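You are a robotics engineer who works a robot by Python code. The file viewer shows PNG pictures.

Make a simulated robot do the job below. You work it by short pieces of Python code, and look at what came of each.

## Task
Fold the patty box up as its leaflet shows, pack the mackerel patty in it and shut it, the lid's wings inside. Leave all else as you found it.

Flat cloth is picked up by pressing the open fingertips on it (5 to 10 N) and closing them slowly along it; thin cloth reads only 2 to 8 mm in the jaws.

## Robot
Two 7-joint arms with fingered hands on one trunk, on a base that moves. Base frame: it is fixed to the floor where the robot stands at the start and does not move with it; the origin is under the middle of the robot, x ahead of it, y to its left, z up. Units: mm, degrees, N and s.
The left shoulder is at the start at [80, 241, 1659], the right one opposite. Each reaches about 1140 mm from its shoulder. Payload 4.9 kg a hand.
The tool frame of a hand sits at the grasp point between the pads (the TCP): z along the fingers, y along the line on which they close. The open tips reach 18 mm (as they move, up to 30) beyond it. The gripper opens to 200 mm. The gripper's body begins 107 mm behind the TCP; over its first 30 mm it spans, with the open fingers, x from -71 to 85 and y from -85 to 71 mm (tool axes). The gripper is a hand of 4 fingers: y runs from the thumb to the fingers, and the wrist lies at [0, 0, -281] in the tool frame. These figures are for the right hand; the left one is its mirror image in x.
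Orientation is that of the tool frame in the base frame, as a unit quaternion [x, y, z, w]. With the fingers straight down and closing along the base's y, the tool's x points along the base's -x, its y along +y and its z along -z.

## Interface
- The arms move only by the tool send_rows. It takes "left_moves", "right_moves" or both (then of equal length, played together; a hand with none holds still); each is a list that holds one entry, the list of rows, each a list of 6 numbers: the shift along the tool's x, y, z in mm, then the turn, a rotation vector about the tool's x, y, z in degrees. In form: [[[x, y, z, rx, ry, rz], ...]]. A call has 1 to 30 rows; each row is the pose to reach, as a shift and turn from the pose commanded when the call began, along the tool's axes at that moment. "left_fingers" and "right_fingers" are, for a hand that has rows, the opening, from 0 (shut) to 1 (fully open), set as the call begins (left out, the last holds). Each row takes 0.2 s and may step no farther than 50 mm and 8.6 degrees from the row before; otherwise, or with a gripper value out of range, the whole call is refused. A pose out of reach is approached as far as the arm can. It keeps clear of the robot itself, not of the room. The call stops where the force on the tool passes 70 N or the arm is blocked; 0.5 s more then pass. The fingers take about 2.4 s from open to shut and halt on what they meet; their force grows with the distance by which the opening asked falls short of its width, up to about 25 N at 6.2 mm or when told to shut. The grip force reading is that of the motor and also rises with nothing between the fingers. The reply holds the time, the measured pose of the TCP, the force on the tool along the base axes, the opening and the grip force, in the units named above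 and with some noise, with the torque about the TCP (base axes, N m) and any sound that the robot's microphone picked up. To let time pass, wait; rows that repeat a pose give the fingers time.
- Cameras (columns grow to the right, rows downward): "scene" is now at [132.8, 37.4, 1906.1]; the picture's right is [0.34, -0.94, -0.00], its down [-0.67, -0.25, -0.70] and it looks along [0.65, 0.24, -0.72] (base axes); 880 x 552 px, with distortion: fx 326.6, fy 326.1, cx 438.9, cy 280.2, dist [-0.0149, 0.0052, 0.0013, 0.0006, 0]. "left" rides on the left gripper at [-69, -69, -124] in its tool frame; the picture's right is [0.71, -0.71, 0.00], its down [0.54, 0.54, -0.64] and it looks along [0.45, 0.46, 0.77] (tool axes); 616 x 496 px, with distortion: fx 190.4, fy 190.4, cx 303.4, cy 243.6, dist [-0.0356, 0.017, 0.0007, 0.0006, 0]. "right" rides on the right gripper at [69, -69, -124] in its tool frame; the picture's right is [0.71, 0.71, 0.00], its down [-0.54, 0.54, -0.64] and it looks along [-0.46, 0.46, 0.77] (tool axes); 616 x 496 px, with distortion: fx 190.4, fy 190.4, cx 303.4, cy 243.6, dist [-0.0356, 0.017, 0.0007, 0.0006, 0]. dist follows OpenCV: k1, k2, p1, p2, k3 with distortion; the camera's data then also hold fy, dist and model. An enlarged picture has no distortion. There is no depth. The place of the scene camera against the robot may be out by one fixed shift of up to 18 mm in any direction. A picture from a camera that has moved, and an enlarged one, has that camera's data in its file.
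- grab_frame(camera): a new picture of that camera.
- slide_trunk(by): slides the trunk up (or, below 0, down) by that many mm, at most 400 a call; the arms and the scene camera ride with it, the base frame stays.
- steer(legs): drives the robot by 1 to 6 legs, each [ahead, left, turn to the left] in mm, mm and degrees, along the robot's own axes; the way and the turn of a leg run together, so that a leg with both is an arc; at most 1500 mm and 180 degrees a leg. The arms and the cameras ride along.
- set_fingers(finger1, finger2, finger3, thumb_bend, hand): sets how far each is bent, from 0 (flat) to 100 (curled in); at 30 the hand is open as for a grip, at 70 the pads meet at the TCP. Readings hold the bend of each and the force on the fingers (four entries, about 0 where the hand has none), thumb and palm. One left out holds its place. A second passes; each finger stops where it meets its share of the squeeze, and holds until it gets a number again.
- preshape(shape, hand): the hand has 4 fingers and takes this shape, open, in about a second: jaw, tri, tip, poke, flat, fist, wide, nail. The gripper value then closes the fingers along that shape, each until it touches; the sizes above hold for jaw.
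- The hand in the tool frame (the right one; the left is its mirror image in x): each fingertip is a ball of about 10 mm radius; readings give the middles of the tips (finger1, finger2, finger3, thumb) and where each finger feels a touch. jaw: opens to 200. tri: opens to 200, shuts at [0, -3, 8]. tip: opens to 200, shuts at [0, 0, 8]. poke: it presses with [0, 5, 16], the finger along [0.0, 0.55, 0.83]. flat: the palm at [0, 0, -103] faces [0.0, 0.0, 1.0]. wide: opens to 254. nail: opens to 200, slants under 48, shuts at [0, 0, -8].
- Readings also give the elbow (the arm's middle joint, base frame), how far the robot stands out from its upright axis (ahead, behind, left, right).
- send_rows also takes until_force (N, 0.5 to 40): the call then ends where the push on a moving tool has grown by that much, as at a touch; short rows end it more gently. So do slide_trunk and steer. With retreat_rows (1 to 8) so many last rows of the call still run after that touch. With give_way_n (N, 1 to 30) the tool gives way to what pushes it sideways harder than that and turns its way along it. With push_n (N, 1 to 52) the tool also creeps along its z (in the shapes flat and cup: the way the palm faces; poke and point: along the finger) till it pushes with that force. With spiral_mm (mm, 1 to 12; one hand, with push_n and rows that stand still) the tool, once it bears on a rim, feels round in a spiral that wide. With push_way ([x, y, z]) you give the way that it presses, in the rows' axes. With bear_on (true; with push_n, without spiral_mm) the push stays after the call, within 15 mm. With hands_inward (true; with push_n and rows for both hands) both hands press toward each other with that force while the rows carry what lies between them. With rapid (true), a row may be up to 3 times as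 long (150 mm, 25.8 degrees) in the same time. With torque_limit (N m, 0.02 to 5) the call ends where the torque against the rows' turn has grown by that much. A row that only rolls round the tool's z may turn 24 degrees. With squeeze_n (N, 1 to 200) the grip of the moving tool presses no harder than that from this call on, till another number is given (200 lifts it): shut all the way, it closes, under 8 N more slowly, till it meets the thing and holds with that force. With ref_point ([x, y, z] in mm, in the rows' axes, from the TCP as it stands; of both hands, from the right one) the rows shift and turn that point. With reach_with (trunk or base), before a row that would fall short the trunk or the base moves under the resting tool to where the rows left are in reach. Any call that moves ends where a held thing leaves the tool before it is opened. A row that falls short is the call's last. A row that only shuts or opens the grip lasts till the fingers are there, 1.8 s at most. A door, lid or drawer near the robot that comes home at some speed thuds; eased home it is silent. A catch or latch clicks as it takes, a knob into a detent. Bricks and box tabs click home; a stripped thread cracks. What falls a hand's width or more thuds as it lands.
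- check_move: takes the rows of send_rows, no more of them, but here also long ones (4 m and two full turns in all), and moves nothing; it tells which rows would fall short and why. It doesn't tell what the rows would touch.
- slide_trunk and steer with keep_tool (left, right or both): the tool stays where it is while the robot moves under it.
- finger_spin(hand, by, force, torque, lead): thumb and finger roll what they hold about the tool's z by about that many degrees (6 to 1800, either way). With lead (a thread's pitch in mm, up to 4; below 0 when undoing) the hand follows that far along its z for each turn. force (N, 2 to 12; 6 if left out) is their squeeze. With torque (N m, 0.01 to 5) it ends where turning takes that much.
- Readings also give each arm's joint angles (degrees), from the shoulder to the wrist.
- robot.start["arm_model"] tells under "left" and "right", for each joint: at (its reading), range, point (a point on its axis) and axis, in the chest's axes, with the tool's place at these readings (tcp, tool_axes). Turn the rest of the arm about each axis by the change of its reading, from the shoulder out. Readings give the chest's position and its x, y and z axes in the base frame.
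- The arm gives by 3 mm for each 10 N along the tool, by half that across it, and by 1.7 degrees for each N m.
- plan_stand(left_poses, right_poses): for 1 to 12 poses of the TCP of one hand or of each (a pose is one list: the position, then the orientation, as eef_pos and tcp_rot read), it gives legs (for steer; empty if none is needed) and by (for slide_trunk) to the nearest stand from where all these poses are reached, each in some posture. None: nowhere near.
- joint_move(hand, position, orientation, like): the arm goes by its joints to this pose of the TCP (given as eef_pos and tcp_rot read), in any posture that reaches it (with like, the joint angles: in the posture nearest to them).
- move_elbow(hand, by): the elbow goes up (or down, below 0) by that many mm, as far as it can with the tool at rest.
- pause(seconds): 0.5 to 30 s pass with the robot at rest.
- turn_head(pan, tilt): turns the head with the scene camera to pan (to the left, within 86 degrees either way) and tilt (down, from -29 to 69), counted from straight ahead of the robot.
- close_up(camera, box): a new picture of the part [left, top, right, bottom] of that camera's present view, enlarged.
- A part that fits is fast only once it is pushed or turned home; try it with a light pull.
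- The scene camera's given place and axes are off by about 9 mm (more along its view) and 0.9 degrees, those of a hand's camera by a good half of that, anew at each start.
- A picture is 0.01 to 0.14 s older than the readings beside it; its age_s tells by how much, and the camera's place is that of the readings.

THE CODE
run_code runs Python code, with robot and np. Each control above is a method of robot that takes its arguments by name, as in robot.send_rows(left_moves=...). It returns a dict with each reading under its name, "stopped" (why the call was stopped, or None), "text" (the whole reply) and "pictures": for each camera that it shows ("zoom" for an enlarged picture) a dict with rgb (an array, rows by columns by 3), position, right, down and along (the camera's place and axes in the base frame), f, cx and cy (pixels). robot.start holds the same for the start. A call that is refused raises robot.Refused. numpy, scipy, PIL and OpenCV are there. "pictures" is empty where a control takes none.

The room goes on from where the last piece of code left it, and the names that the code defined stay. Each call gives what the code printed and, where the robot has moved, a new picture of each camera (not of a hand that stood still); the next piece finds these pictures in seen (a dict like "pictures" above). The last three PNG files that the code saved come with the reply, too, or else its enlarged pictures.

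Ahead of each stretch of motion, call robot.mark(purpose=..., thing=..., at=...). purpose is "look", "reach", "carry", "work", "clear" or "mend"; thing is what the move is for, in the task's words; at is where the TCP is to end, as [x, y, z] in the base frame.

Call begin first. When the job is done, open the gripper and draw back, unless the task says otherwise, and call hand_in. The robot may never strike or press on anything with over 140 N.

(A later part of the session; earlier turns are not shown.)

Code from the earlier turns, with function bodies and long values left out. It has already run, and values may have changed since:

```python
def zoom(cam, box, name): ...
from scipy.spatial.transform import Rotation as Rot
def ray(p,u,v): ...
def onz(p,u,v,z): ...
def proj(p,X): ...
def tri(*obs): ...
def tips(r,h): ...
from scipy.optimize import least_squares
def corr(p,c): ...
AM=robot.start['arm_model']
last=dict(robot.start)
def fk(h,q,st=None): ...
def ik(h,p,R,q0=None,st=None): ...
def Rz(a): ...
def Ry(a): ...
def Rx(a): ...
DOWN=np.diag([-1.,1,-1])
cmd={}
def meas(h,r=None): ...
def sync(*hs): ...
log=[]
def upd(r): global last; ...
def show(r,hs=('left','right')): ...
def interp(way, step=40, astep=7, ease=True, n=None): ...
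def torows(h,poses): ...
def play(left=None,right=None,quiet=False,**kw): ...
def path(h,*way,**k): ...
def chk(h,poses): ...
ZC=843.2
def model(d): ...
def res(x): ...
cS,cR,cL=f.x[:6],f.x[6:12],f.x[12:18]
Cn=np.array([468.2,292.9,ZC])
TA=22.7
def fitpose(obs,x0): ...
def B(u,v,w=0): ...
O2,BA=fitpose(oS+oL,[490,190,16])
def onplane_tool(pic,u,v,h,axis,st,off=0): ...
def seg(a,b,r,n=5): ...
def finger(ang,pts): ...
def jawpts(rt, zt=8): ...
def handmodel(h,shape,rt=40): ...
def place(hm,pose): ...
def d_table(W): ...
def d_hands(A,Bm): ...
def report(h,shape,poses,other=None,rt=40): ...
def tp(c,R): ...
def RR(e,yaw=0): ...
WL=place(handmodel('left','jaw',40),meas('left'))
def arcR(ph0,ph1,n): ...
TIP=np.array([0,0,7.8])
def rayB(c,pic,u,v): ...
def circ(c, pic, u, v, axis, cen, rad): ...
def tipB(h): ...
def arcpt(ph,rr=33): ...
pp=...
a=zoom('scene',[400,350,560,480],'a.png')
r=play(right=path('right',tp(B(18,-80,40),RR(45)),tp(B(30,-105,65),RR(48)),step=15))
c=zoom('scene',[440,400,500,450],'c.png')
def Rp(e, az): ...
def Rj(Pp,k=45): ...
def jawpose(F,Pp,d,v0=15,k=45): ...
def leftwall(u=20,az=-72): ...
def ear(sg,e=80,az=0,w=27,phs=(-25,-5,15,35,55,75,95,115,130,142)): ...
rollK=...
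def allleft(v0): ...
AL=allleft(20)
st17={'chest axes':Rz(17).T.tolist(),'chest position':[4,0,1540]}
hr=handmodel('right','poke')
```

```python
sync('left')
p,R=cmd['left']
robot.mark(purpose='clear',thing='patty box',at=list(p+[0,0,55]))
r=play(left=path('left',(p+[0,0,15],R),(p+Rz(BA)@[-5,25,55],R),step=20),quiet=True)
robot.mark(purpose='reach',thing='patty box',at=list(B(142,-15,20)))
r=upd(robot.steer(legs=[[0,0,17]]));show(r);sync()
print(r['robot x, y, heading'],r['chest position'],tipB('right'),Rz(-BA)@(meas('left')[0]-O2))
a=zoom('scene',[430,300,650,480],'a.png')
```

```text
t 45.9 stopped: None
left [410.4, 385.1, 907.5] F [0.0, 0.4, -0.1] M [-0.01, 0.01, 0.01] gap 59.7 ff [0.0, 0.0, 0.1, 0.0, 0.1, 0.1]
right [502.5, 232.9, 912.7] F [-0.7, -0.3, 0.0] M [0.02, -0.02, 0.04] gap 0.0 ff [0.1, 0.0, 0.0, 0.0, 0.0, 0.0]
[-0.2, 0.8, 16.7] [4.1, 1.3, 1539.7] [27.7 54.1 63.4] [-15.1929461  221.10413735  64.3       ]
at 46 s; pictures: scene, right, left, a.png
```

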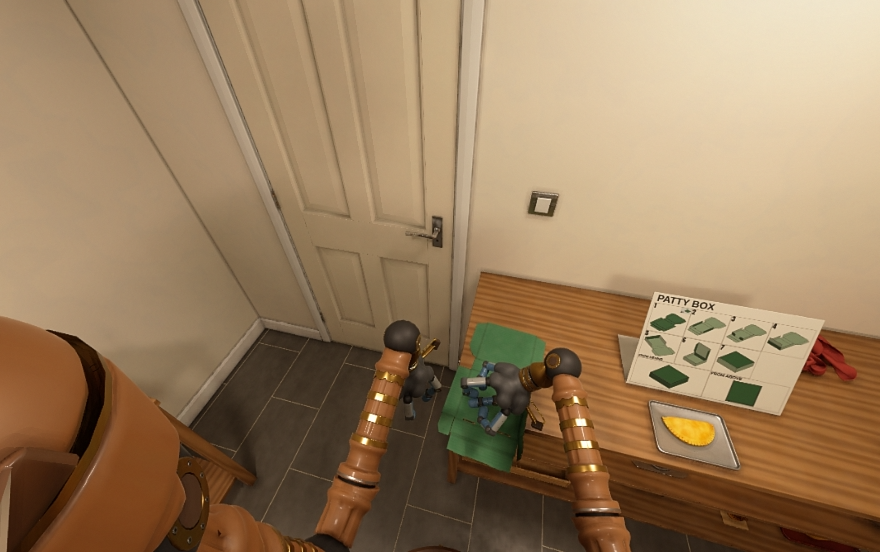

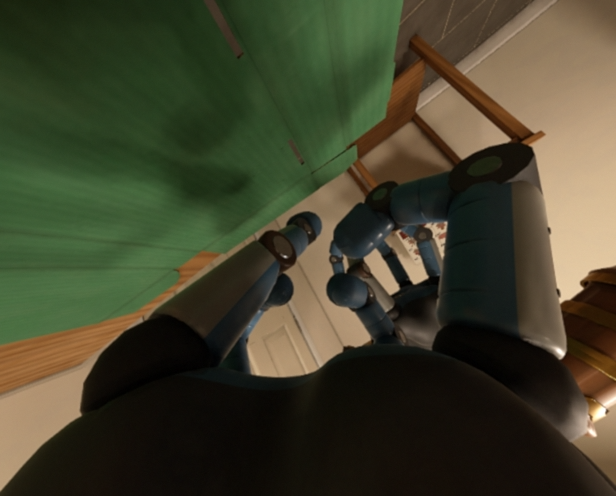

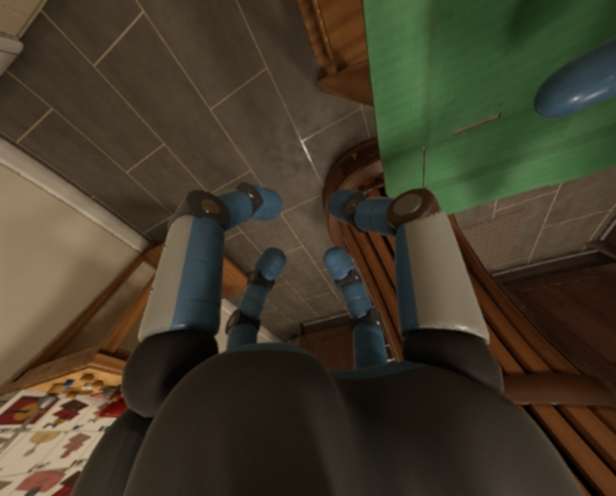

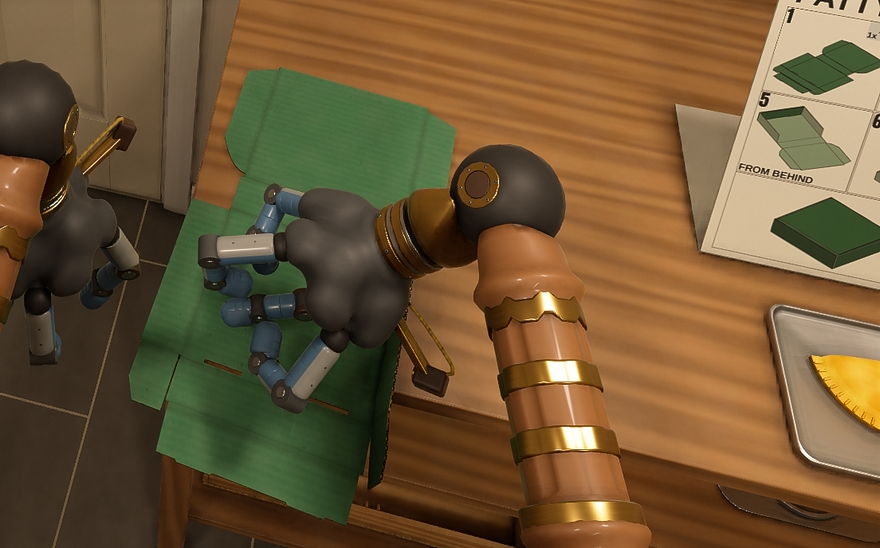

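```python
lp=seen['left']
oS=[('S',a,'lidFL',281,67),('S',a,'lidFR',429,109),('S',a,'sideLB',192,198),('S',a,'baseFL',179,354),('S',a,'inL',156,451),('S',a,'inR',346,524),('S',a,'earL1',159,410)]
fitpose(oS,[490,180,16]);print((Rz(-BA)@(onz(corr(lp,cL),424,148,ZC)-O2)).round(1))
O2,BA=fitpose(oS+[('L',lp,'baseFL',424,148)],[490,180,16])
r=upd(robot.preshape(shape='poke',hand='left'))
hold=tp(B(142,-15,10),Rp(58,135))
pr=path('right',tp(B(110,0,62),Rp(55,125)),tp(B(142,-15,24),Rp(58,135)),step=16,astep=5)
lw=leftwall()
pl=path('left',tp(B(5,215,70),Rp(85,20)),tp(B(5,195,45),Rp(70,-60)),tp(B(12,165,10),Rp(62,-72)),step=30,astep=8.3)
n=max(len(pl),len(pr));pr+=[pr[-1]]*(n-len(pr))
hl=handmodel('left','poke')
print(len(pl),min(d_hands(place(hl,x),place(hr,y)) for x,y in zip(pl,pr)))
report('left','poke',pl);report('right','poke',pr)
chk('left',pl);chk('right',pr)
```

```text
pose [490.  181.1  16.4] res [0.4 1.3 0.9 1.  0.7 1.4 0.5]
[-3.7 91.4  0. ]
pose [489.8 180.9  16.4] res [0.2 1.2 0.7 1.2 0.6 1.6 0.8 6.1]
24 (np.float64(58.5), 'cam', 'f2')
left 24 rows; table (np.float64(40.9), 'th', 23) other hand (1000000000.0,)
right 24 rows; table (np.float64(14.3), 'th', 10) other hand (1000000000.0,)
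left hand would fall short: row 23, 24 (row 23: joint 3, 7 at its end (1 is at the shoulder); short by 3.0 mm and 20.0 degrees; another posture of the arm reaches the last pose; with reach_with the robot looks for a place from which the rows are in reach)
left fingertips at the last pose, as now bent (base frame): [[416.0, 341.0, 893.0], [459.0, 336.0, 907.0], [469.0, 378.0, 894.0], [457.0, 339.0, 859.0]]
every row is in reach
right fingertips at the last pose, as now bent (base frame): [[635.0, 165.0, 908.0], [626.0, 209.0, 926.0], [668.0, 225.0, 908.0], [630.0, 207.0, 868.0]]
at 47 s; pictures: scene, left
```

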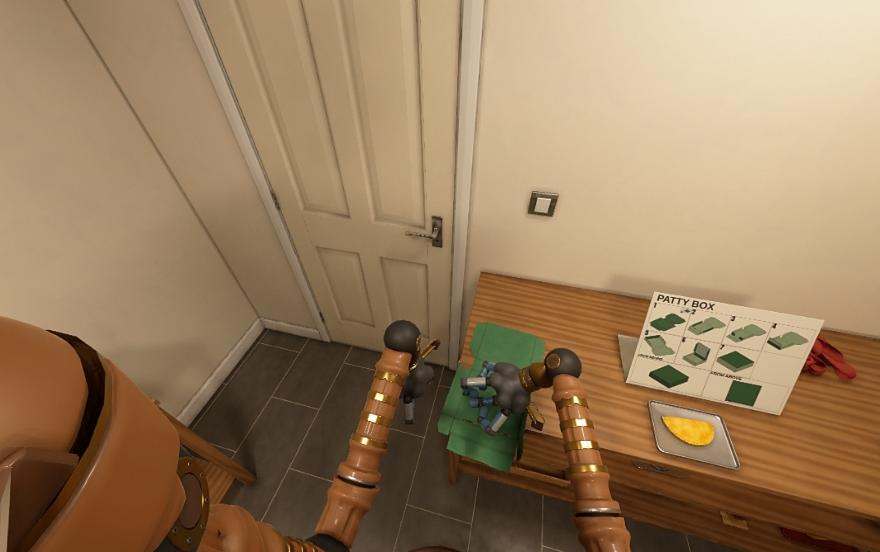

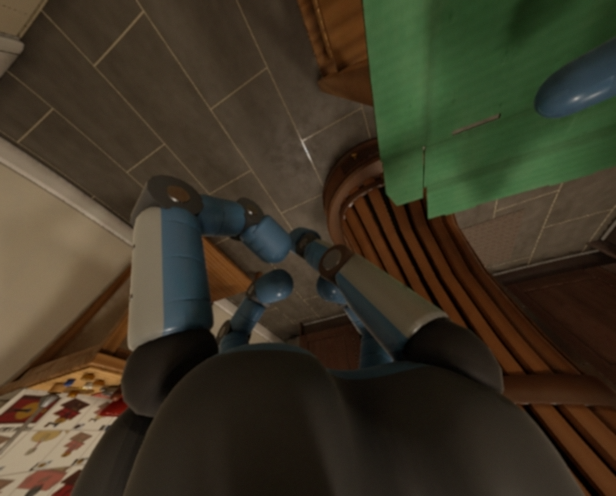

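```python
print(last['left_joint angles'],last['text'])
q=np.array(last['left_joint angles'])
for i,x in enumerate(pl+lw):
    q,e=ik('left',*x,q)
    if i%3==0 or i>20: print(i,q.round(),round(e,1))
print(np.round(torows('left',pl))[::3])
```

```text
[42.5, -3.9, -39.1, 112.6, -2.6, -109.5, 109.5] time: 47.5
left_eef_pos: [410.5, 385.3, 907.5]
left_tcp_rot: [-0.345, 0.939, -0.001, -0.001]
left_ft_force: [0.6, -0.4, 0.2]
left_moment: [0.0, -0.02, 0.01]
left_finger_gap: 0.2
left_gripper_force: 0.1
left_shape: poke
left_bend: [75.0, 75.0, 76.0, 79.0]
left_finger forces: [0.0, 0.0, 0.1, 0.0, 0.1, 0.0]
left_fingertips: [[-33.4, 0.1, -36.9], [-0.6, 31.5, -35.4], [31.9, 0.3, -37.6], [0.6, 7.5, 5.0]]
left_joint angles: [42.5, -3.9, -39.1, 112.6, -2.6, -109.5, 109.5]
left_elbow: [32.0, 243.4, 1090.3]
right_eef_pos: [502.4, 233.0, 912.7]
right_tcp_rot: [-0.269, 0.894, 0.343, -0.103]
right_ft_force: [-0.6, 0.4, 0.1]
right_moment: [0.01, -0.04, 0.01]
right_finger_gap: 0.0
right_gripper_force: 0.2
right_shape: poke
right_bend: [75.0, 75.0, 75.0, 79.0]
right_finger forces: [0.1, 0.0, 0.0, 0.1, 0.0, 0.0]
right_fingertips: [[34.6, 0.4, -39.0], [0.3, 33.8, -38.7], [-34.4, 0.1, -38.4], [0.2, 0.0, 8.2]]
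right_joint angles: [5.5, 11.6, -24.9, 87.2, 46.9, -93.6, -82.9]
right_elbow: [265.3, -167.6, 1108.1]
trunk travel left (down, up): [-557.0, 283.0]
robot x, y, heading: [-0.2, 0.8, 16.6]
stands out: [665.0, 300.0, 354.0, 326.0]
chest position: [4.8, 1.3, 1539.9]
chest axes: [[0.9587, 0.2844, -0.003], [-0.2844, 0.9587, -0.0004], [0.0028, 0.0012, 1.0]]
head pan, tilt: [20.1, 45.6]
0 [  42.   -3.  -39.  112.   -2. -109.  106.] 0.0
3 [  41.   -3.  -39.  112.   -3. -109.   82.] 0.0
6 [  40.   -3.  -38.  112.   -4. -108.   57.] 0.0
9 [  39.   -3.  -37.  113.   -4. -107.   33.] 0.0
12 [  38.   -4.  -35.  114.   -2. -104.    7.] 0.0
15 [ 38.  -7. -31. 115.   3. -99. -20.] 0.0
18 [ 38.  -8. -27. 114.  10. -98. -47.] 0.0
21 [ 38.  -6. -24. 110.  18. -98. -72.] 0.0
22 [ 38.  -6. -24. 105.  23. -96. -79.] 0.0
23 [ 38.  -5. -24. 102.  26. -95. -83.] 0.0
24 [ 36.  -5. -26.  98.  26. -90. -81.] 0.0
25 [ 36.  -5. -26. 100.  26. -91. -81.] 0.0
26 [ 36.  -5. -26. 101.  26. -92. -80.] 0.0
27 [ 37.  -5. -26. 101.  28. -92. -81.] 0.0
28 [ 37.  -5. -26. 102.  30. -93. -81.] 0.0
29 [ 38.  -6. -25. 102.  32. -93. -82.] 0.0
30 [ 38.  -6. -25. 102.  34. -92. -82.] 0.0
31 [ 38.  -6. -25. 102.  37. -92. -83.] 0.0
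32 [ 39.  -7. -25. 101.  39. -92. -84.] 0.0
33 [ 39.  -7. -25. 101.  42. -91. -85.] 0.0
34 [ 39.  -7. -25. 100.  42. -90. -85.] 0.0
35 [ 38.  -7. -25. 100.  42. -89. -84.] 0.0
36 [ 38.  -8. -26. 100.  42. -89. -84.] 0.0
37 [ 38.  -8. -26. 100.  41. -88. -84.] 0.0
[[ -1.  -1.  -1.  -0.  -0.   4.]
 [ -6.  -4.  -4.  -1.  -1.  29.]
 [-11.  -7.  -8.  -2.  -2.  53.]
 [-16. -10. -11.  -3.  -3.  78.]
 [-19. -14. -11.  -4.  -7. 103.]
 [-16. -19.  -3.  -3. -14. 126.]
 [-14. -24.   5.  -3. -22. 150.]
 [-11. -32.  17.  -1. -32. 173.]]
at 47 s; pictures: none, as the robot has not moved
```

```python
def torows(h,poses):
    p0,R0=cmd[h];out=[];prev=np.zeros(3)
    for p,R in poses:
        rv=np.degrees(Rot.from_matrix(R0.T@R).as_rotvec());n=np.linalg.norm(rv)
        if n>90:
            alt=rv*(1-360/n)
            if np.linalg.norm(alt-prev)<np.linalg.norm(rv-prev): rv=alt
        prev=rv;out.append([float(x) for x in np.r_[R0.T@(p-p0),rv]])
    return out
t=robot.check_move(left_moves=[torows('left',pl)],right_moves=[torows('right',pr)])['text'];print(t)
if 'short' not in t:
    r=play(left=pl,right=pr)
    p,R=cmd['right'];dn=(R.T@[0,0,-1]).tolist()
    r=play(right=[(p+[0,0,-6],R),(p+[0,0,-11],R)]+[(p+[0,0,-12],R)]*6,push_n=16,push_way=dn,bear_on=True)
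    print(tipB('right'),tipB('left'),r['right_fingertips'])
    a=zoom('scene',[400,300,620,480],'a.png')
```

```text
every row is in reach
left fingertips at the last pose, as now bent (base frame): [[416.0, 341.0, 893.0], [459.0, 336.0, 907.0], [469.0, 378.0, 894.0], [457.0, 339.0, 859.0]]
right fingertips at the last pose, as now bent (base frame): [[635.0, 165.0, 908.0], [626.0, 209.0, 926.0], [668.0, 225.0, 908.0], [630.0, 207.0, 868.0]]
t 53.3 stopped: None
left [453.5, 345.1, 860.5] F [-0.6, -0.6, 0.1] M [-0.01, -0.03, -0.05] gap 0.2 ff [0.0, 0.0, 0.0, 0.0, 0.1, 0.0]
right [634.5, 204.6, 874.0] F [-0.5, -0.4, 0.1] M [0.02, -0.02, -0.01] gap 0.0 ff [0.0, 0.0, 0.0, 0.1, 0.0, 0.0]
t 55.4 stopped: None
left [453.5, 343.7, 861.0] F [-0.2, 0.0, 0.1] M [0.02, -0.01, -0.01] gap 0.2 ff [0.1, 0.0, 0.1, 0.0, 0.0, 0.0]
right [636.3, 205.2, 848.5] F [-0.7, -3.3, 17.7] M [0.1, 0.19, 0.03] gap 0.0 ff [0.0, 0.0, 0.0, 0.0, 17.9, 0.1]
  >> right_touch: [-, -, -, [0.7, 7.2, 13.3]]
[140.4 -11.1   7.6] [ 12.7 162.8  10.6] [[34.6, 0.4, -39.0], [0.3, 33.8, -38.7], [-34.4, 0.1, -38.4], [0.0, 9.6, 3.3]]
at 55 s; pictures: scene, right, left, a.png
```

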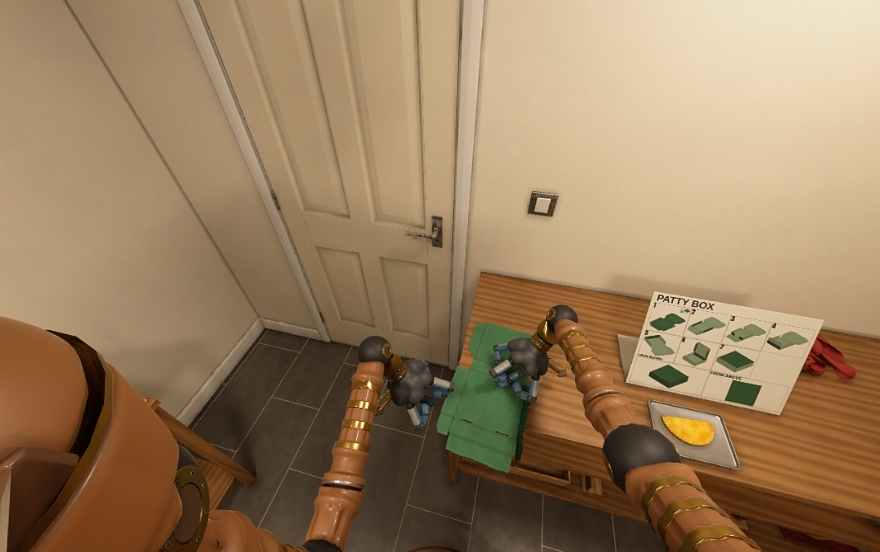

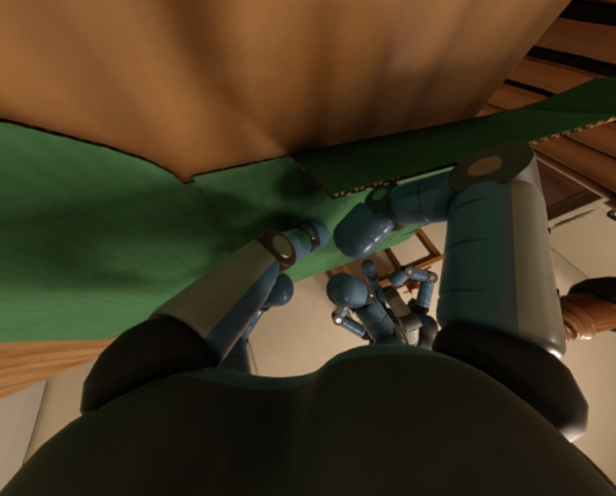

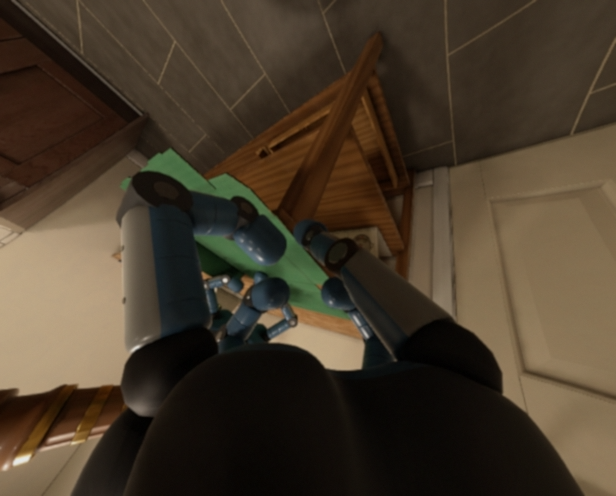

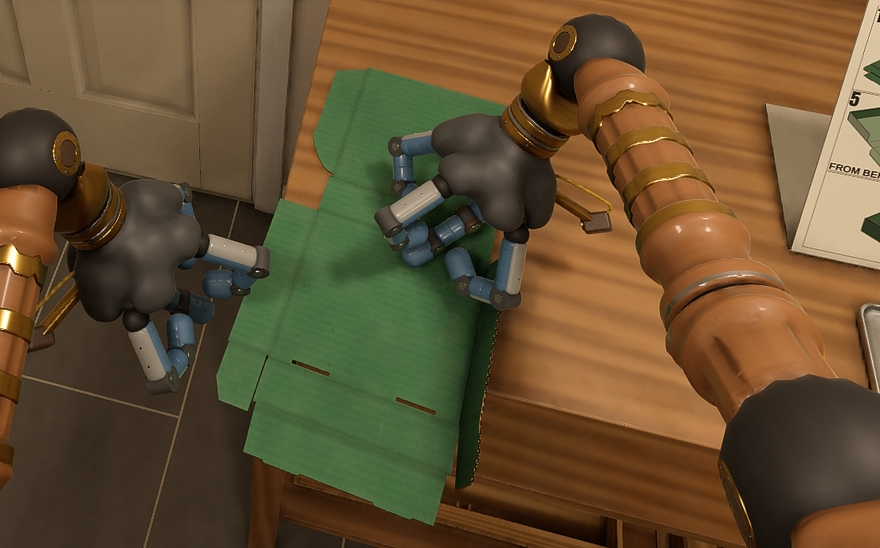

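```python
print(last['left_fingertips'])
WR=place(hr,meas('right'))
pl=path('left',tp(B(18,152,-12),Rp(62,-72)),lw[0],step=12)+lw[1:]+[lw[-1]]*3
report('left','poke',pl,WR)
robot.mark(purpose='work',thing='left side wall of the patty box',at=list(lw[-1][0]))
r=play(left=pl)
print(tipB('left'),tipB('right'))
a=zoom('scene',[420,340,560,480],'a.png')
```

```text
[[-33.5, -0.2, -38.1], [0.5, 34.3, -38.9], [33.7, 0.0, -39.3], [0.3, 0.1, 8.2]]
left 21 rows; table (np.float64(5.5), 'th', 7) other hand (np.float64(79.7), 'f2', 'f2', 17)
t 60.1 stopped: None
left [485.8, 258.8, 876.6] F [-0.2, 0.2, 4.0] M [-0.07, -0.02, 0.04] gap 0.2 ff [0.0, 0.0, 0.0, 0.0, 3.8, 0.0]
right [635.5, 204.9, 859.1] F [-1.7, 0.4, 16.5] M [0.06, 0.16, 0.02] gap 0.0 ff [0.0, 0.0, 0.0, 0.0, 15.7, 0.1]
  >> left_touch: [-, -, -, [-5.7, 1.0, 19.4]]
  >> right_touch: [-, -, -, [1.0, -0.1, 19.0]]
[19.  69.8 30.1] [143.4 -15.5   8.7]
at 60 s; pictures: scene, right, left, a.png
```

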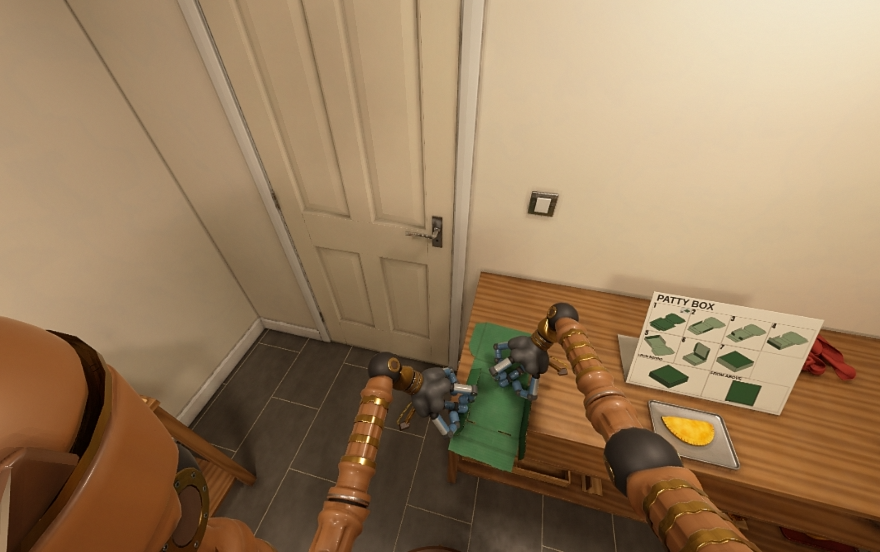

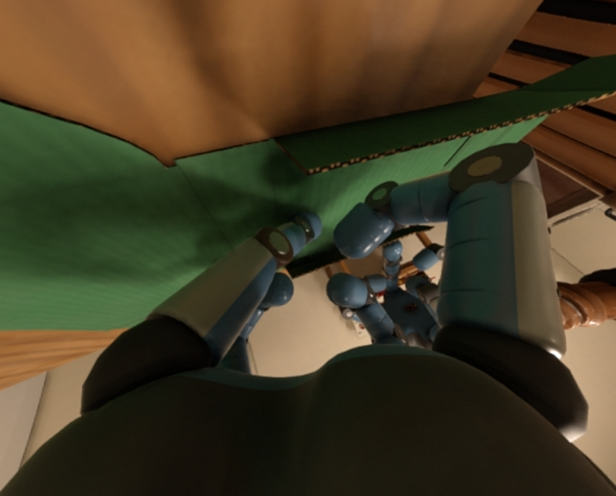

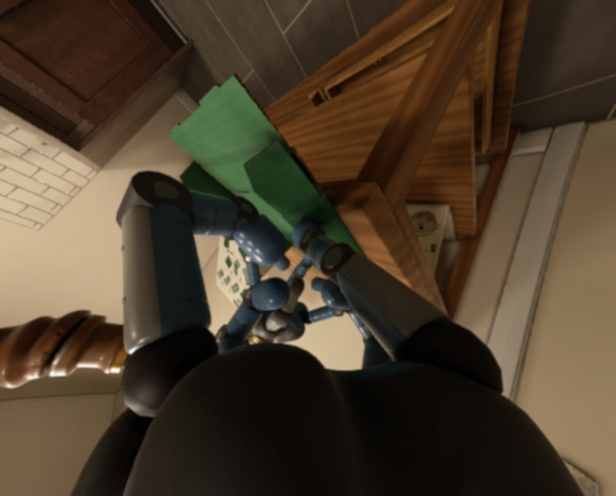

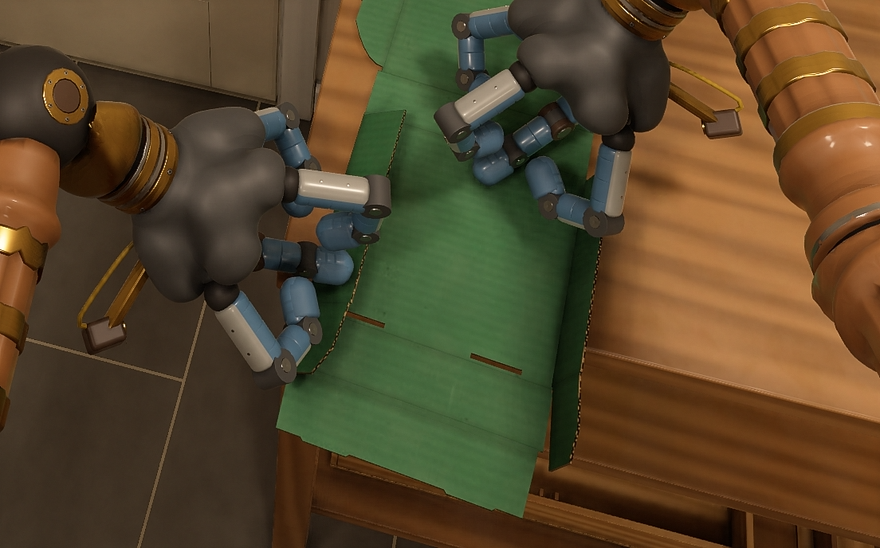

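```python
oS=[('S',a,'inL',276,428),('S',a,'inR',522,517),('S',a,'baseBL',362,116),('S',a,(4.9,-68.7),522,371),('S',a,(4.9,-32),472,354),('S',a,(4.9,32),385,323),('S',a,(207.3,90),381,68)]
O2,BA=fitpose(oS,[490,180,16])
print(circ('S',a,405,111,0,(91.2,-1),41),circ('S',a,347,314,0,(91.2,-1),41),tipB('left'))
print(Rz(-TA)@(O2-Cn), cmd['left'][0],meas('left')[0])
```

```text
pose [491.1 178.6  17.7] res [0.3 0.6 1.9 0.4 0.7 0.4 4.4]
[([164.8, 58.4, 23.6], 143.2), ([196.4, 61.2, -29.0], -137.0)] [([-7.3, 58.6, 23.9], 142.6), ([14.7, 61.6, -29.3], -136.3)] [20.  71.9 30.1]
[ -22.98320417 -114.22926766    0.        ] [485.94405487 258.63925866 873.36124962] [485.8 258.8 876.6]
at 60 s; pictures: none, as the robot has not moved
```

```python
p,R=cmd['left']
p1=p+Rz(BA)@[0,-2,-6]
r=play(left=[(p1,R)]*3);print(tipB('left'))
def earpath(sg,azs,es,phs,w=27,rr=40,v0=95):
    n=len(phs)
    return [tp(B(-rr*np.cos(np.radians(ph)),sg*(v0-rr*np.sin(np.radians(ph))),w),Rp(e,az)) for ph,az,e in zip(phs,np.linspace(*azs,n),np.linspace(*es,n))]
eL=earpath(1,(-55,0),(62,72),np.linspace(-32,138,13))
robot.mark(purpose='reach',thing='left ear of the patty box',at=list(eL[0][0]))
pl=path('left',tp(B(14,90,42),Rp(48,-72)),tp(B(0,118,44),Rp(54,-66)),eL[0],step=18)
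r=play(left=pl)
a=zoom('scene',[420,340,560,480],'a.png')
report('left','poke',eL,place(hr,meas('right')))
```

```text
t 61.2 stopped: None
left [485.5, 256.7, 872.0] F [-1.4, 2.6, 8.2] M [-0.13, -0.02, 0.01] gap 0.2 ff [0.0, 0.0, 0.1, 0.1, 7.5, 0.0]
right [635.7, 204.8, 858.6] F [-0.2, -0.5, 15.1] M [0.05, 0.14, -0.05] gap 0.0 ff [0.0, 0.0, 0.0, 0.1, 14.5, 0.1]
  >> left_touch: [-, -, -, [-5.5, 2.4, 16.4]]
  >> right_touch: [-, -, -, [0.7, -0.1, 18.7]]
[20.2 70.7 27. ]
t 63.1 stopped: None
left [420.9, 282.3, 878.6] F [0.0, 0.2, -0.1] M [-0.01, 0.02, -0.02] gap 0.2 ff [0.1, 0.0, 0.0, 0.0, 0.0, 0.1]
right [637.7, 205.3, 855.9] F [0.3, -3.1, 16.5] M [0.06, 0.15, 0.01] gap 0.0 ff [0.0, 0.0, 0.0, 0.0, 16.3, 0.0]
  >> right_touch: [-, -, -, [1.1, 2.8, 17.5]]
left 13 rows; table (np.float64(17.3), 'th', 11) other hand (np.float64(30.6), 'f2', 'f2', 11)
at 63 s; pictures: scene, left, a.png
```

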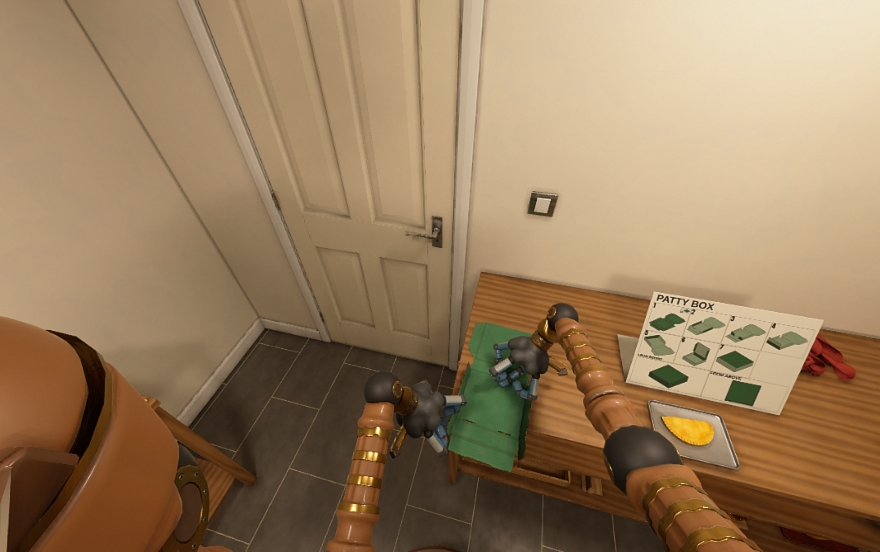

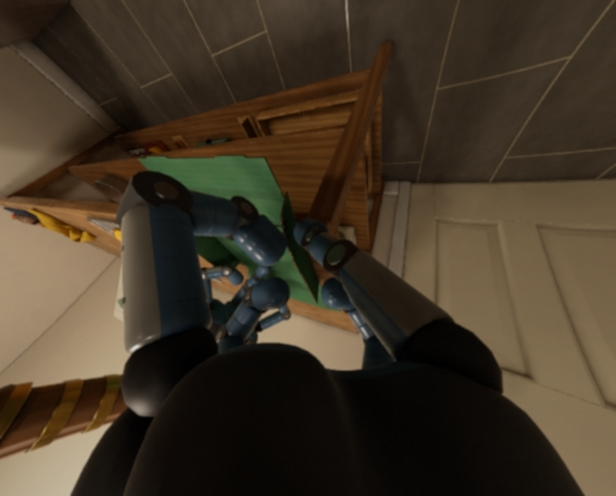

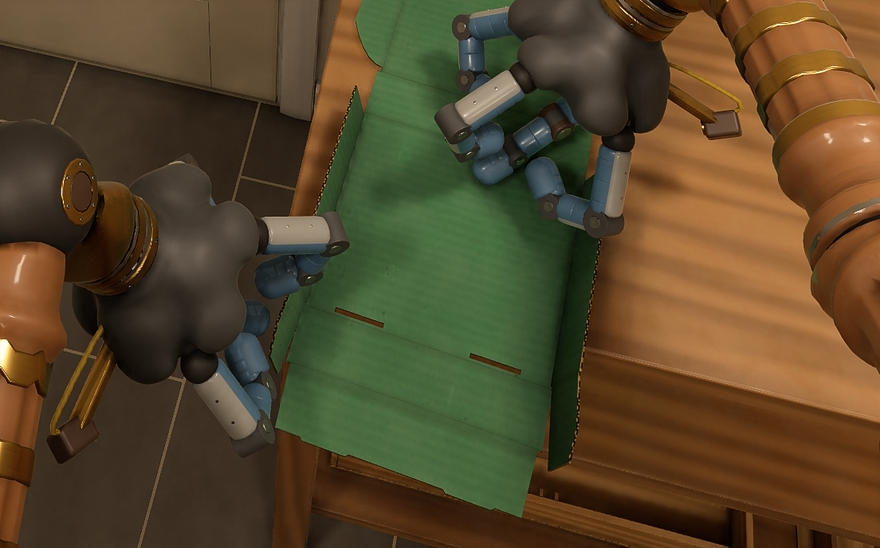

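```python
print(circ('S',a,356,88,0,(91.2,-1),41)[0],circ('S',a,599,250,0,(-91.2,-1),41)[0],tipB('left'))
robot.mark(purpose='work',thing='left ear of the patty box',at=list(eL[-1][0]))
r=play(left=eL[1:]+[eL[-1]]*2)
print(tipB('left'))
a=zoom('scene',[420,340,560,480],'a.png')
b=zoom('left',[220,150,400,330],'b.png')
```

```text
([163.1, 99.5, 39.2], 78.3) ([92.0, -103.9, 38.0], 108.0) [-32.9 116.3  27.8]
t 63.8 stopped: None
left [420.7, 282.0, 878.2] F [0.3, 0.5, -0.4] M [-0.02, 0.02, -0.04] gap 0.2 ff [0.1, 0.0, 0.1, 0.1, 0.0, 0.0]
right [637.5, 205.5, 855.8] F [0.8, -1.7, 15.9] M [0.05, 0.14, 0.0] gap 0.0 ff [0.0, 0.0, 0.0, 0.0, 15.8, 0.0]
  >> left hand out of reach, approached as far as the arm can: row 1 (row 1: the arm would meet the robot's body; short by 11.0 mm and 5.0 degrees)
  >> right_touch: [-, -, -, [0.6, 0.6, 16.7]]
[-33.2 116.1  27.4]
at 64 s; pictures: scene, a.png, b.png
```

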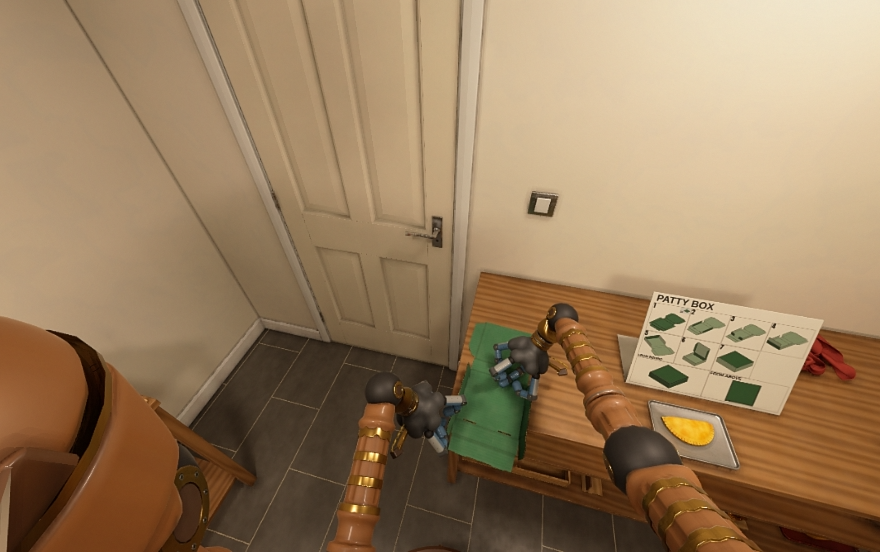

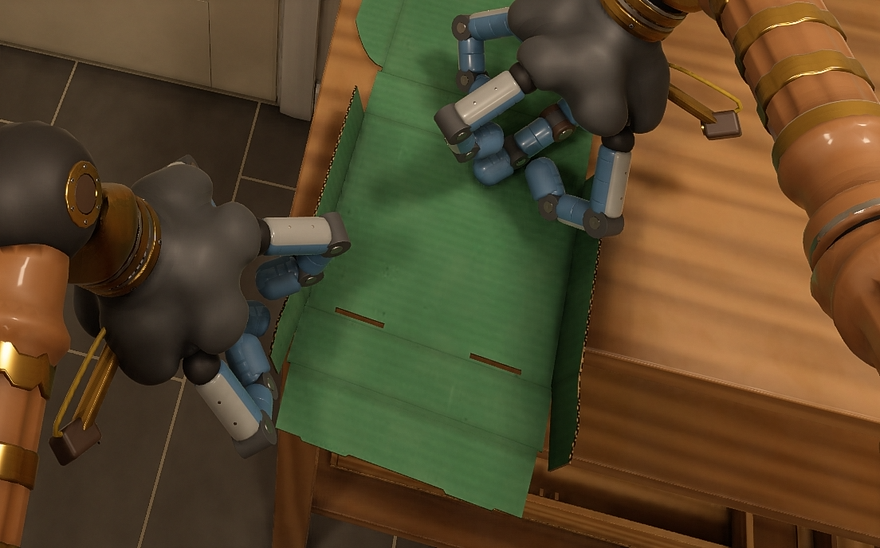

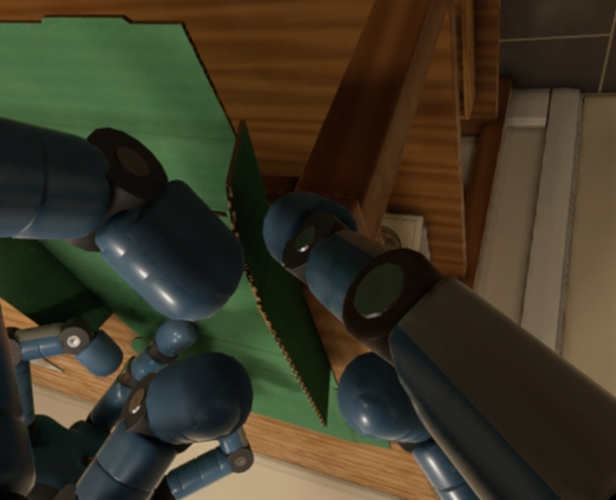

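```python
print(last['left_elbow'],last['left_joint angles'],last['text'][-400:])
sync('left')
r=upd(robot.move_elbow(hand='left',by=70));show(r);sync('left')
print(last['left_elbow'],last['left_joint angles'],tipB('left'))
chk('left',eL[1:])
```

```text
[-45.1, 152.3, 1108.5] [36.3, -19.4, -24.6, 116.5, 17.6, -87.3, -66.4] 0.8, 48.0, -91.9, -117.3]
right_elbow: [440.5, -92.2, 1220.9]
left joints allow a turn about the tool's z of: [30.0, -40.0]
trunk travel left (down, up): [-557.0, 283.0]
robot x, y, heading: [-0.2, 0.8, 16.6]
stands out: [831.0, 300.0, 350.0, 321.0]
chest position: [3.2, 1.0, 1539.1]
chest axes: [[0.9587, 0.2845, -0.0022], [-0.2845, 0.9587, 0.0], [0.0021, 0.0006, 1.0]]
head pan, tilt: [20.1, 45.6]
t 64.6 stopped: None
left [420.8, 282.0, 878.2] F [-0.6, 0.3, -0.3] M [0.02, -0.01, -0.04] gap 0.2 ff [0.0, 0.0, 0.1, 0.0, 0.0, 0.0]
right [637.3, 205.0, 855.4] F [0.4, -0.1, 15.2] M [0.05, 0.14, 0.0] gap 0.0 ff [0.1, 0.0, 0.1, 0.0, 14.2, 0.1]
  >> right_touch: [-, -, -, [1.5, 2.9, 17.5]]
[-45.1, 152.3, 1108.5] [36.3, -19.4, -24.6, 116.5, 17.6, -87.3, -66.4] [-33.1 116.1  27.4]
left hand would fall short: row 1, 2, 3, 4, 5, 6, 7, 8, 9, 10, 11, 12 (row 1: the arm would meet the robot's body; short by 11.0 mm and 4.0 degrees; another posture of the arm reaches the last pose; with reach_with the robot looks for a place from which the rows are in reach)
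left fingertips at the last pose, as now bent (base frame): [[495.0, 216.0, 913.0], [515.0, 258.0, 925.0], [474.0, 280.0, 914.0], [498.0, 252.0, 869.0]]
at 65 s; pictures: scene
```

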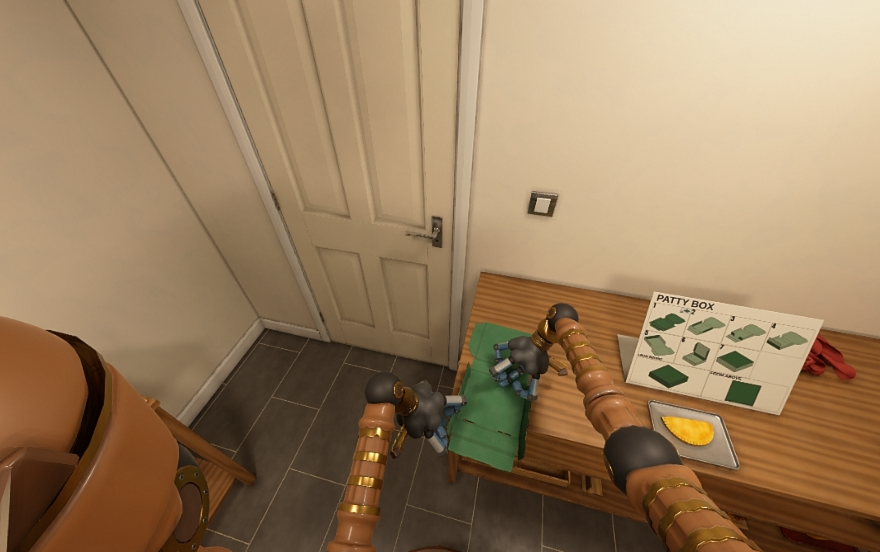

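```python
print(log[-1][-300:])
def postures(h,ps,q2s,q0):
    out=[];rg=np.array(AM[h]['range']);q=np.array(q0,float)
    for q2 in q2s:
        def r_(x):
            a_,B_,_=fk(h,x);return np.r_[a_-ps[0],np.degrees(Rot.from_matrix(B_.T@ps[1]).as_rotvec())*5,(x[1]-q2)*1,(x-q)*0.01]
        g=least_squares(r_,np.clip(q,rg[:,0]+1,rg[:,1]-1),bounds=(rg[:,0],rg[:,1]));q=g.x
        el=fk(h,q)[2][3];out.append(q.copy());print(q.round(),'elbow',(Rz(-16.6)@el).round(),round(np.linalg.norm(g.fun[:6]),1))
    return out
qs=postures('left',meas('left'),range(-20,61,10),last['left_joint angles'])
```

```text
[440.5, -92.2, 1220.9]
trunk travel left (down, up): [-557.0, 283.0]
robot x, y, heading: [-0.2, 0.8, 16.6]
stands out: [831.0, 300.0, 350.0, 320.0]
chest position: [3.6, 1.1, 1539.1]
chest axes: [[0.9587, 0.2844, -0.0025], [-0.2844, 0.9587, 0.0], [0.0024, 0.0007, 1.0]]
head pan, tilt: [20.1, 45.6]
[ 43. -20. -30. 116.  16. -88. -69.] elbow [   6.  143. 1107.] 0.0
[  3. -16.  -0. 116.  23. -84. -56.] elbow [  -7.  235. 1099.] 1.2
[  3. -16.  -0. 116.  23. -84. -56.] elbow [  -4.  235. 1098.] 2.9
[  3. -16.  -0. 115.  23. -84. -56.] elbow [  -2.  235. 1098.] 4.7
[  3. -15.  -0. 115.  23. -85. -56.] elbow [   1.  235. 1097.] 6.5
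[  3. -15.  -0. 115.  23. -85. -56.] elbow [   3.  236. 1097.] 8.2
[  3. -15.  -0. 115.  23. -86. -56.] elbow [   6.  236. 1096.] 10.0
[  3. -14.  -0. 115.  23. -86. -56.] elbow [   8.  236. 1096.] 11.7
[  3. -14.  -0. 114.  23. -86. -55.] elbow [  11.  236. 1096.] 13.5
at 65 s; pictures: none, as the robot has not moved
```

```python
def postures(h,ps,vals,q0,j=0):
    out=[];rg=np.array(AM[h]['range']);q=np.array(q0,float)
    for val in vals:
        def r_(x):
            a_,B_,_=fk(h,x);return np.r_[a_-ps[0],np.degrees(Rot.from_matrix(B_.T@ps[1]).as_rotvec())*5,(x[j]-val)*1,(x-q)*0.01]
        g=least_squares(r_,np.clip(q,rg[:,0]+1,rg[:,1]-1),bounds=(rg[:,0],rg[:,1]));q=g.x
        el=fk(h,q)[2][3];out.append(q.copy());print(q.round(),'elbow',(Rz(-16.6)@el).round(),round(np.linalg.norm(g.fun[:6]),1))
    return out
qs=postures('left',meas('left'),range(30,-71,-15),last['left_joint angles'])
r=upd(robot.move_elbow(hand='left',by=-40));sync('left')
print(Rz(-16.6)@last['left_elbow'],last['left_joint angles'],tipB('left'))
chk('left',eL[1:])
```

```text
[ 30. -18. -20. 116.  19. -87. -64.] elbow [  -2.  177. 1102.] 0.0
[ 15. -17.  -9. 116.  21. -85. -59.] elbow [  -6.  210. 1100.] 0.0
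[  0. -17.   2. 116.  23. -83. -55.] elbow [  -9.  241. 1099.] 0.0
[-15. -17.  13. 116.  25. -81. -51.] elbow [  -9.  273. 1100.] 0.0
[-30. -19.  24. 116.  27. -79. -46.] elbow [  -6.  308. 1104.] 0.0
[-45. -22.  34. 116.  30. -76. -40.] elbow [   1.  350. 1111.] 0.0
[-60. -26.  42. 116.  32. -72. -33.] elbow [  17.  402. 1126.] 0.0
[   0.28999025  158.83707346 1108.5       ] [36.3, -19.5, -24.6, 116.5, 17.6, -87.3, -66.4] [-33.2 116.1  27.4]
left hand would fall short: row 1, 2, 3, 4, 5, 6, 7, 8, 9, 10, 11, 12 (row 1: the arm would meet the robot's body; short by 11.0 mm and 4.0 degrees; another posture of the arm reaches the last pose; with reach_with the robot looks for a place from which the rows are in reach)
left fingertips at the last pose, as now bent (base frame): [[495.0, 216.0, 913.0], [515.0, 258.0, 925.0], [474.0, 280.0, 914.0], [498.0, 252.0, 869.0]]
at 65 s; pictures: scene
```

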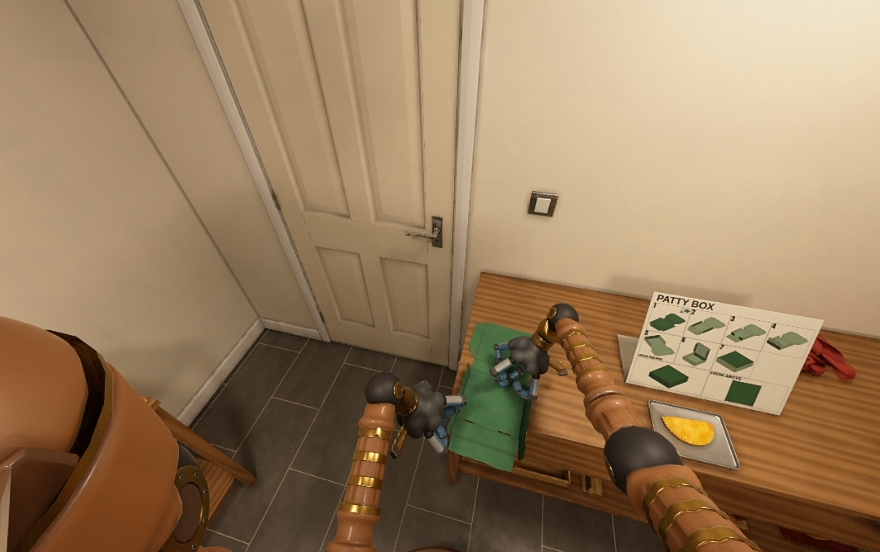

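```python
q0=np.array(last['left_joint angles']);p0,R0=meas('left');a0,A0,_=fk('left',q0)
for tgt in (qs[4],qs[5],qs[6]):
    print(tgt.round())
    for t in np.linspace(0,1,7):
        a_,A_,_=fk('left',q0+(tgt-q0)*t);print('  ',(Rz(-BA)@(a_+A_@TIP-a0-A0@TIP)).round(1))
# later poses from outward posture
q=qs[5].copy()
for nm,x in [('eL%d'%i,eL[i]) for i in (0,3,6,9,12)]+[('eR',ear(-1,e=70,az=-20)[i]) for i in (0,4,9)]+[('flap',tp(B(-88,20,-16),Rp(62,0)))]+[('roll',jawpose(F,Pp,d,20,k=45)) for F,Pp,d in rollK[::2]]:
    q,e=ik('left',*x,q);print(nm,q.round(),(Rz(-16.6)@fk('left',q)[2][3]).round(),round(e))
```

```text
[-30. -19.  24. 116.  27. -79. -46.]
   [-0. -0.  0.]
   [-13.1  -0.8  -8.7]
   [-20.8   0.9 -14.1]
   [-22.7   3.7 -16.2]
   [-18.9   5.7 -14.7]
   [-9.6  5.6 -9.5]
   [ 4.4  1.6 -0.6]
[-45. -22.  34. 116.  30. -76. -40.]
   [-0. -0.  0.]
   [-20.   -4.6 -12.4]
   [-33.   -3.2 -20.8]
   [-37.3   1.3 -24.4]
   [-32.1   5.9 -22.6]
   [-17.8   7.  -14.8]
   [ 4.4  1.6 -0.6]
[-60. -26.  42. 116.  32. -72. -33.]
   [-0. -0.  0.]
   [-29.7 -11.9 -17.3]
   [-51.3 -11.8 -30. ]
   [-60.1  -3.9 -36.3]
   [-53.4   5.7 -34.5]
   [-31.    9.9 -23.1]
   [ 4.4  1.6 -0.6]
eL0 [-45. -22.  34. 116.  30. -76. -41.] [   2.  350. 1111.] 0
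eL3 [-43. -22.  25. 118.  18. -74. -20.] [  -3.  341. 1110.] 0
eL6 [-43. -17.  20. 117.   6. -78.  -1.] [  19.  314. 1101.] 0
eL9 [-42. -11.  18. 113.  -1. -82.  12.] [  52.  281. 1093.] 0
eL12 [-41.  -6.  19. 109.  -5. -87.  23.] [  81.  255. 1091.] 0
eR [-51.  -3.   8. 106.  -7. -84.  24.] [  93.  232. 1091.] 0
eR [-48.  -6.  11. 109.  -5. -84.  18.] [  79.  251. 1091.] 0
eR [-46.   0.  14. 102.  -5. -83.  14.] [ 114.  216. 1092.] 0
flap [-44. -21.   2. 113. -19. -72.  46.] [  -8.  326. 1107.] 0
roll [-56. -24.   7. 123. -20. -80.   7.] [   3.  362. 1114.] 0
roll [-54. -17.  14. 119. -16. -81.  -3.] [  34.  319. 1100.] 0
roll [-53. -12.  17. 113. -14. -77.  -7.] [  54.  292. 1094.] 0
roll [ -44.    6.   24.   97.   -2. -105.  -24.] [ 152.  192. 1099.] 0
at 65 s; pictures: none, as the robot has not moved
```

```python
robot.mark(purpose='mend',thing='left ear of the patty box',at=list(eL[0][0]))
ps=tp(B(-33,119,27),Rp(62,-55))
r=upd(robot.joint_move(hand='left',position=list(map(float,ps[0])),orientation=list(map(float,Rot.from_matrix(ps[1]).as_quat())),like=list(map(float,qs[5]))));show(r);sync('left')
print(Rz(-16.6)@last['left_elbow'],last['left_joint angles'],tipB('left'))
chk('left',eL[1:])
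a=zoom('scene',[420,340,560,480],'a.png')
```

```text
t 70.4 stopped: None
left [421.0, 284.5, 877.2] F [0.3, 0.4, -0.5] M [0.02, -0.02, 0.03] gap 0.2 ff [0.1, 0.0, 0.2, 0.0, 0.0, 0.0]
right [637.4, 205.1, 855.2] F [1.6, -1.4, 15.5] M [0.04, 0.18, 0.0] gap 0.0 ff [0.0, 0.0, 0.0, 0.0, 15.6, 0.0]
  >> right_touch: [-, -, -, [0.6, 2.8, 16.8]]
[   1.82868537  348.8152891  1111.2       ] [-42.9, -21.7, 32.9, 116.1, 30.0, -76.0, -41.5] [-32.2 118.3  26.4]
every row is in reach
left fingertips at the last pose, as now bent (base frame): [[495.0, 216.0, 913.0], [515.0, 258.0, 925.0], [474.0, 280.0, 915.0], [498.0, 252.0, 870.0]]
at 70 s; pictures: scene, a.png
```

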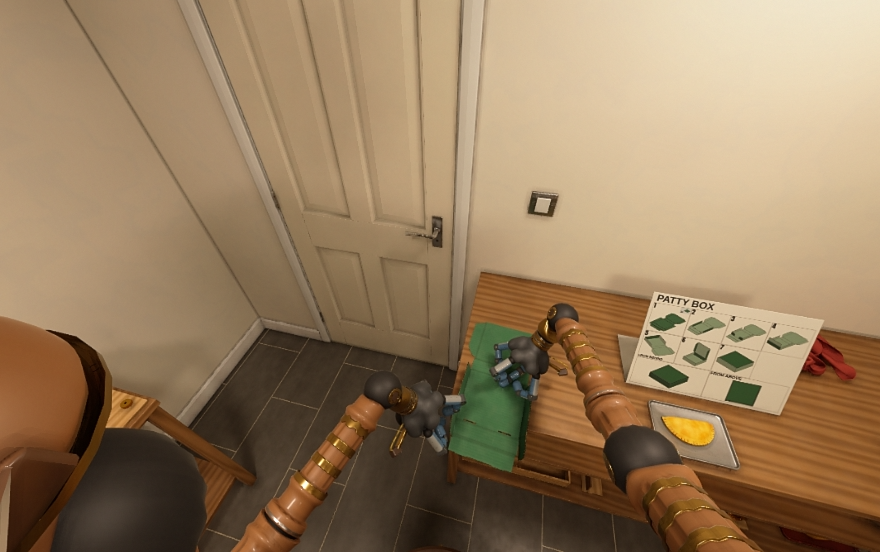

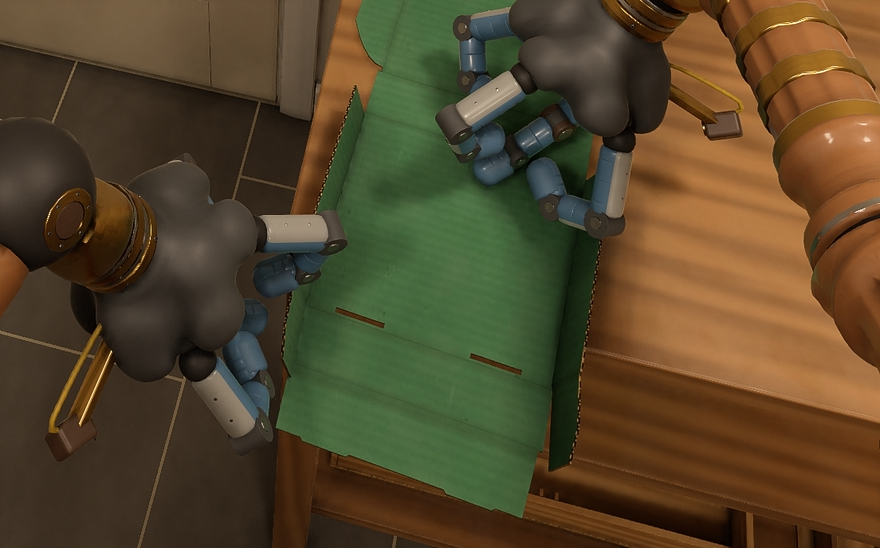

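```python
robot.mark(purpose='work',thing='left ear of the patty box',at=list(eL[-1][0]))
r=play(left=eL[1:]+[eL[-1]]*2)
print(tipB('left'),Rz(-16.6)@last['left_elbow'],last['left_joint angles'])
a=zoom('scene',[420,340,560,480],'a.png')
b=zoom('left',[220,150,400,330],'b.png')
```

```text
t 73.7 stopped: None
left [495.3, 250.4, 877.2] F [-1.2, -1.0, -0.4] M [0.01, 0.0, 0.01] gap 0.2 ff [0.0, 0.0, 0.0, 0.0, 0.1, 0.1]
right [637.2, 205.3, 855.6] F [-1.1, -0.7, 17.5] M [0.08, 0.17, 0.0] gap 0.0 ff [0.1, 0.1, 0.0, 0.0, 17.1, 0.0]
  >> right_touch: [-, -, -, [0.5, 1.4, 16.8]]
[29.  66.9 25.8] [  77.5365476   254.14063781 1090.8       ] [-36.3, -6.6, 14.0, 109.6, -5.6, -86.5, 23.1]
at 74 s; pictures: scene, left, a.png, b.png
```

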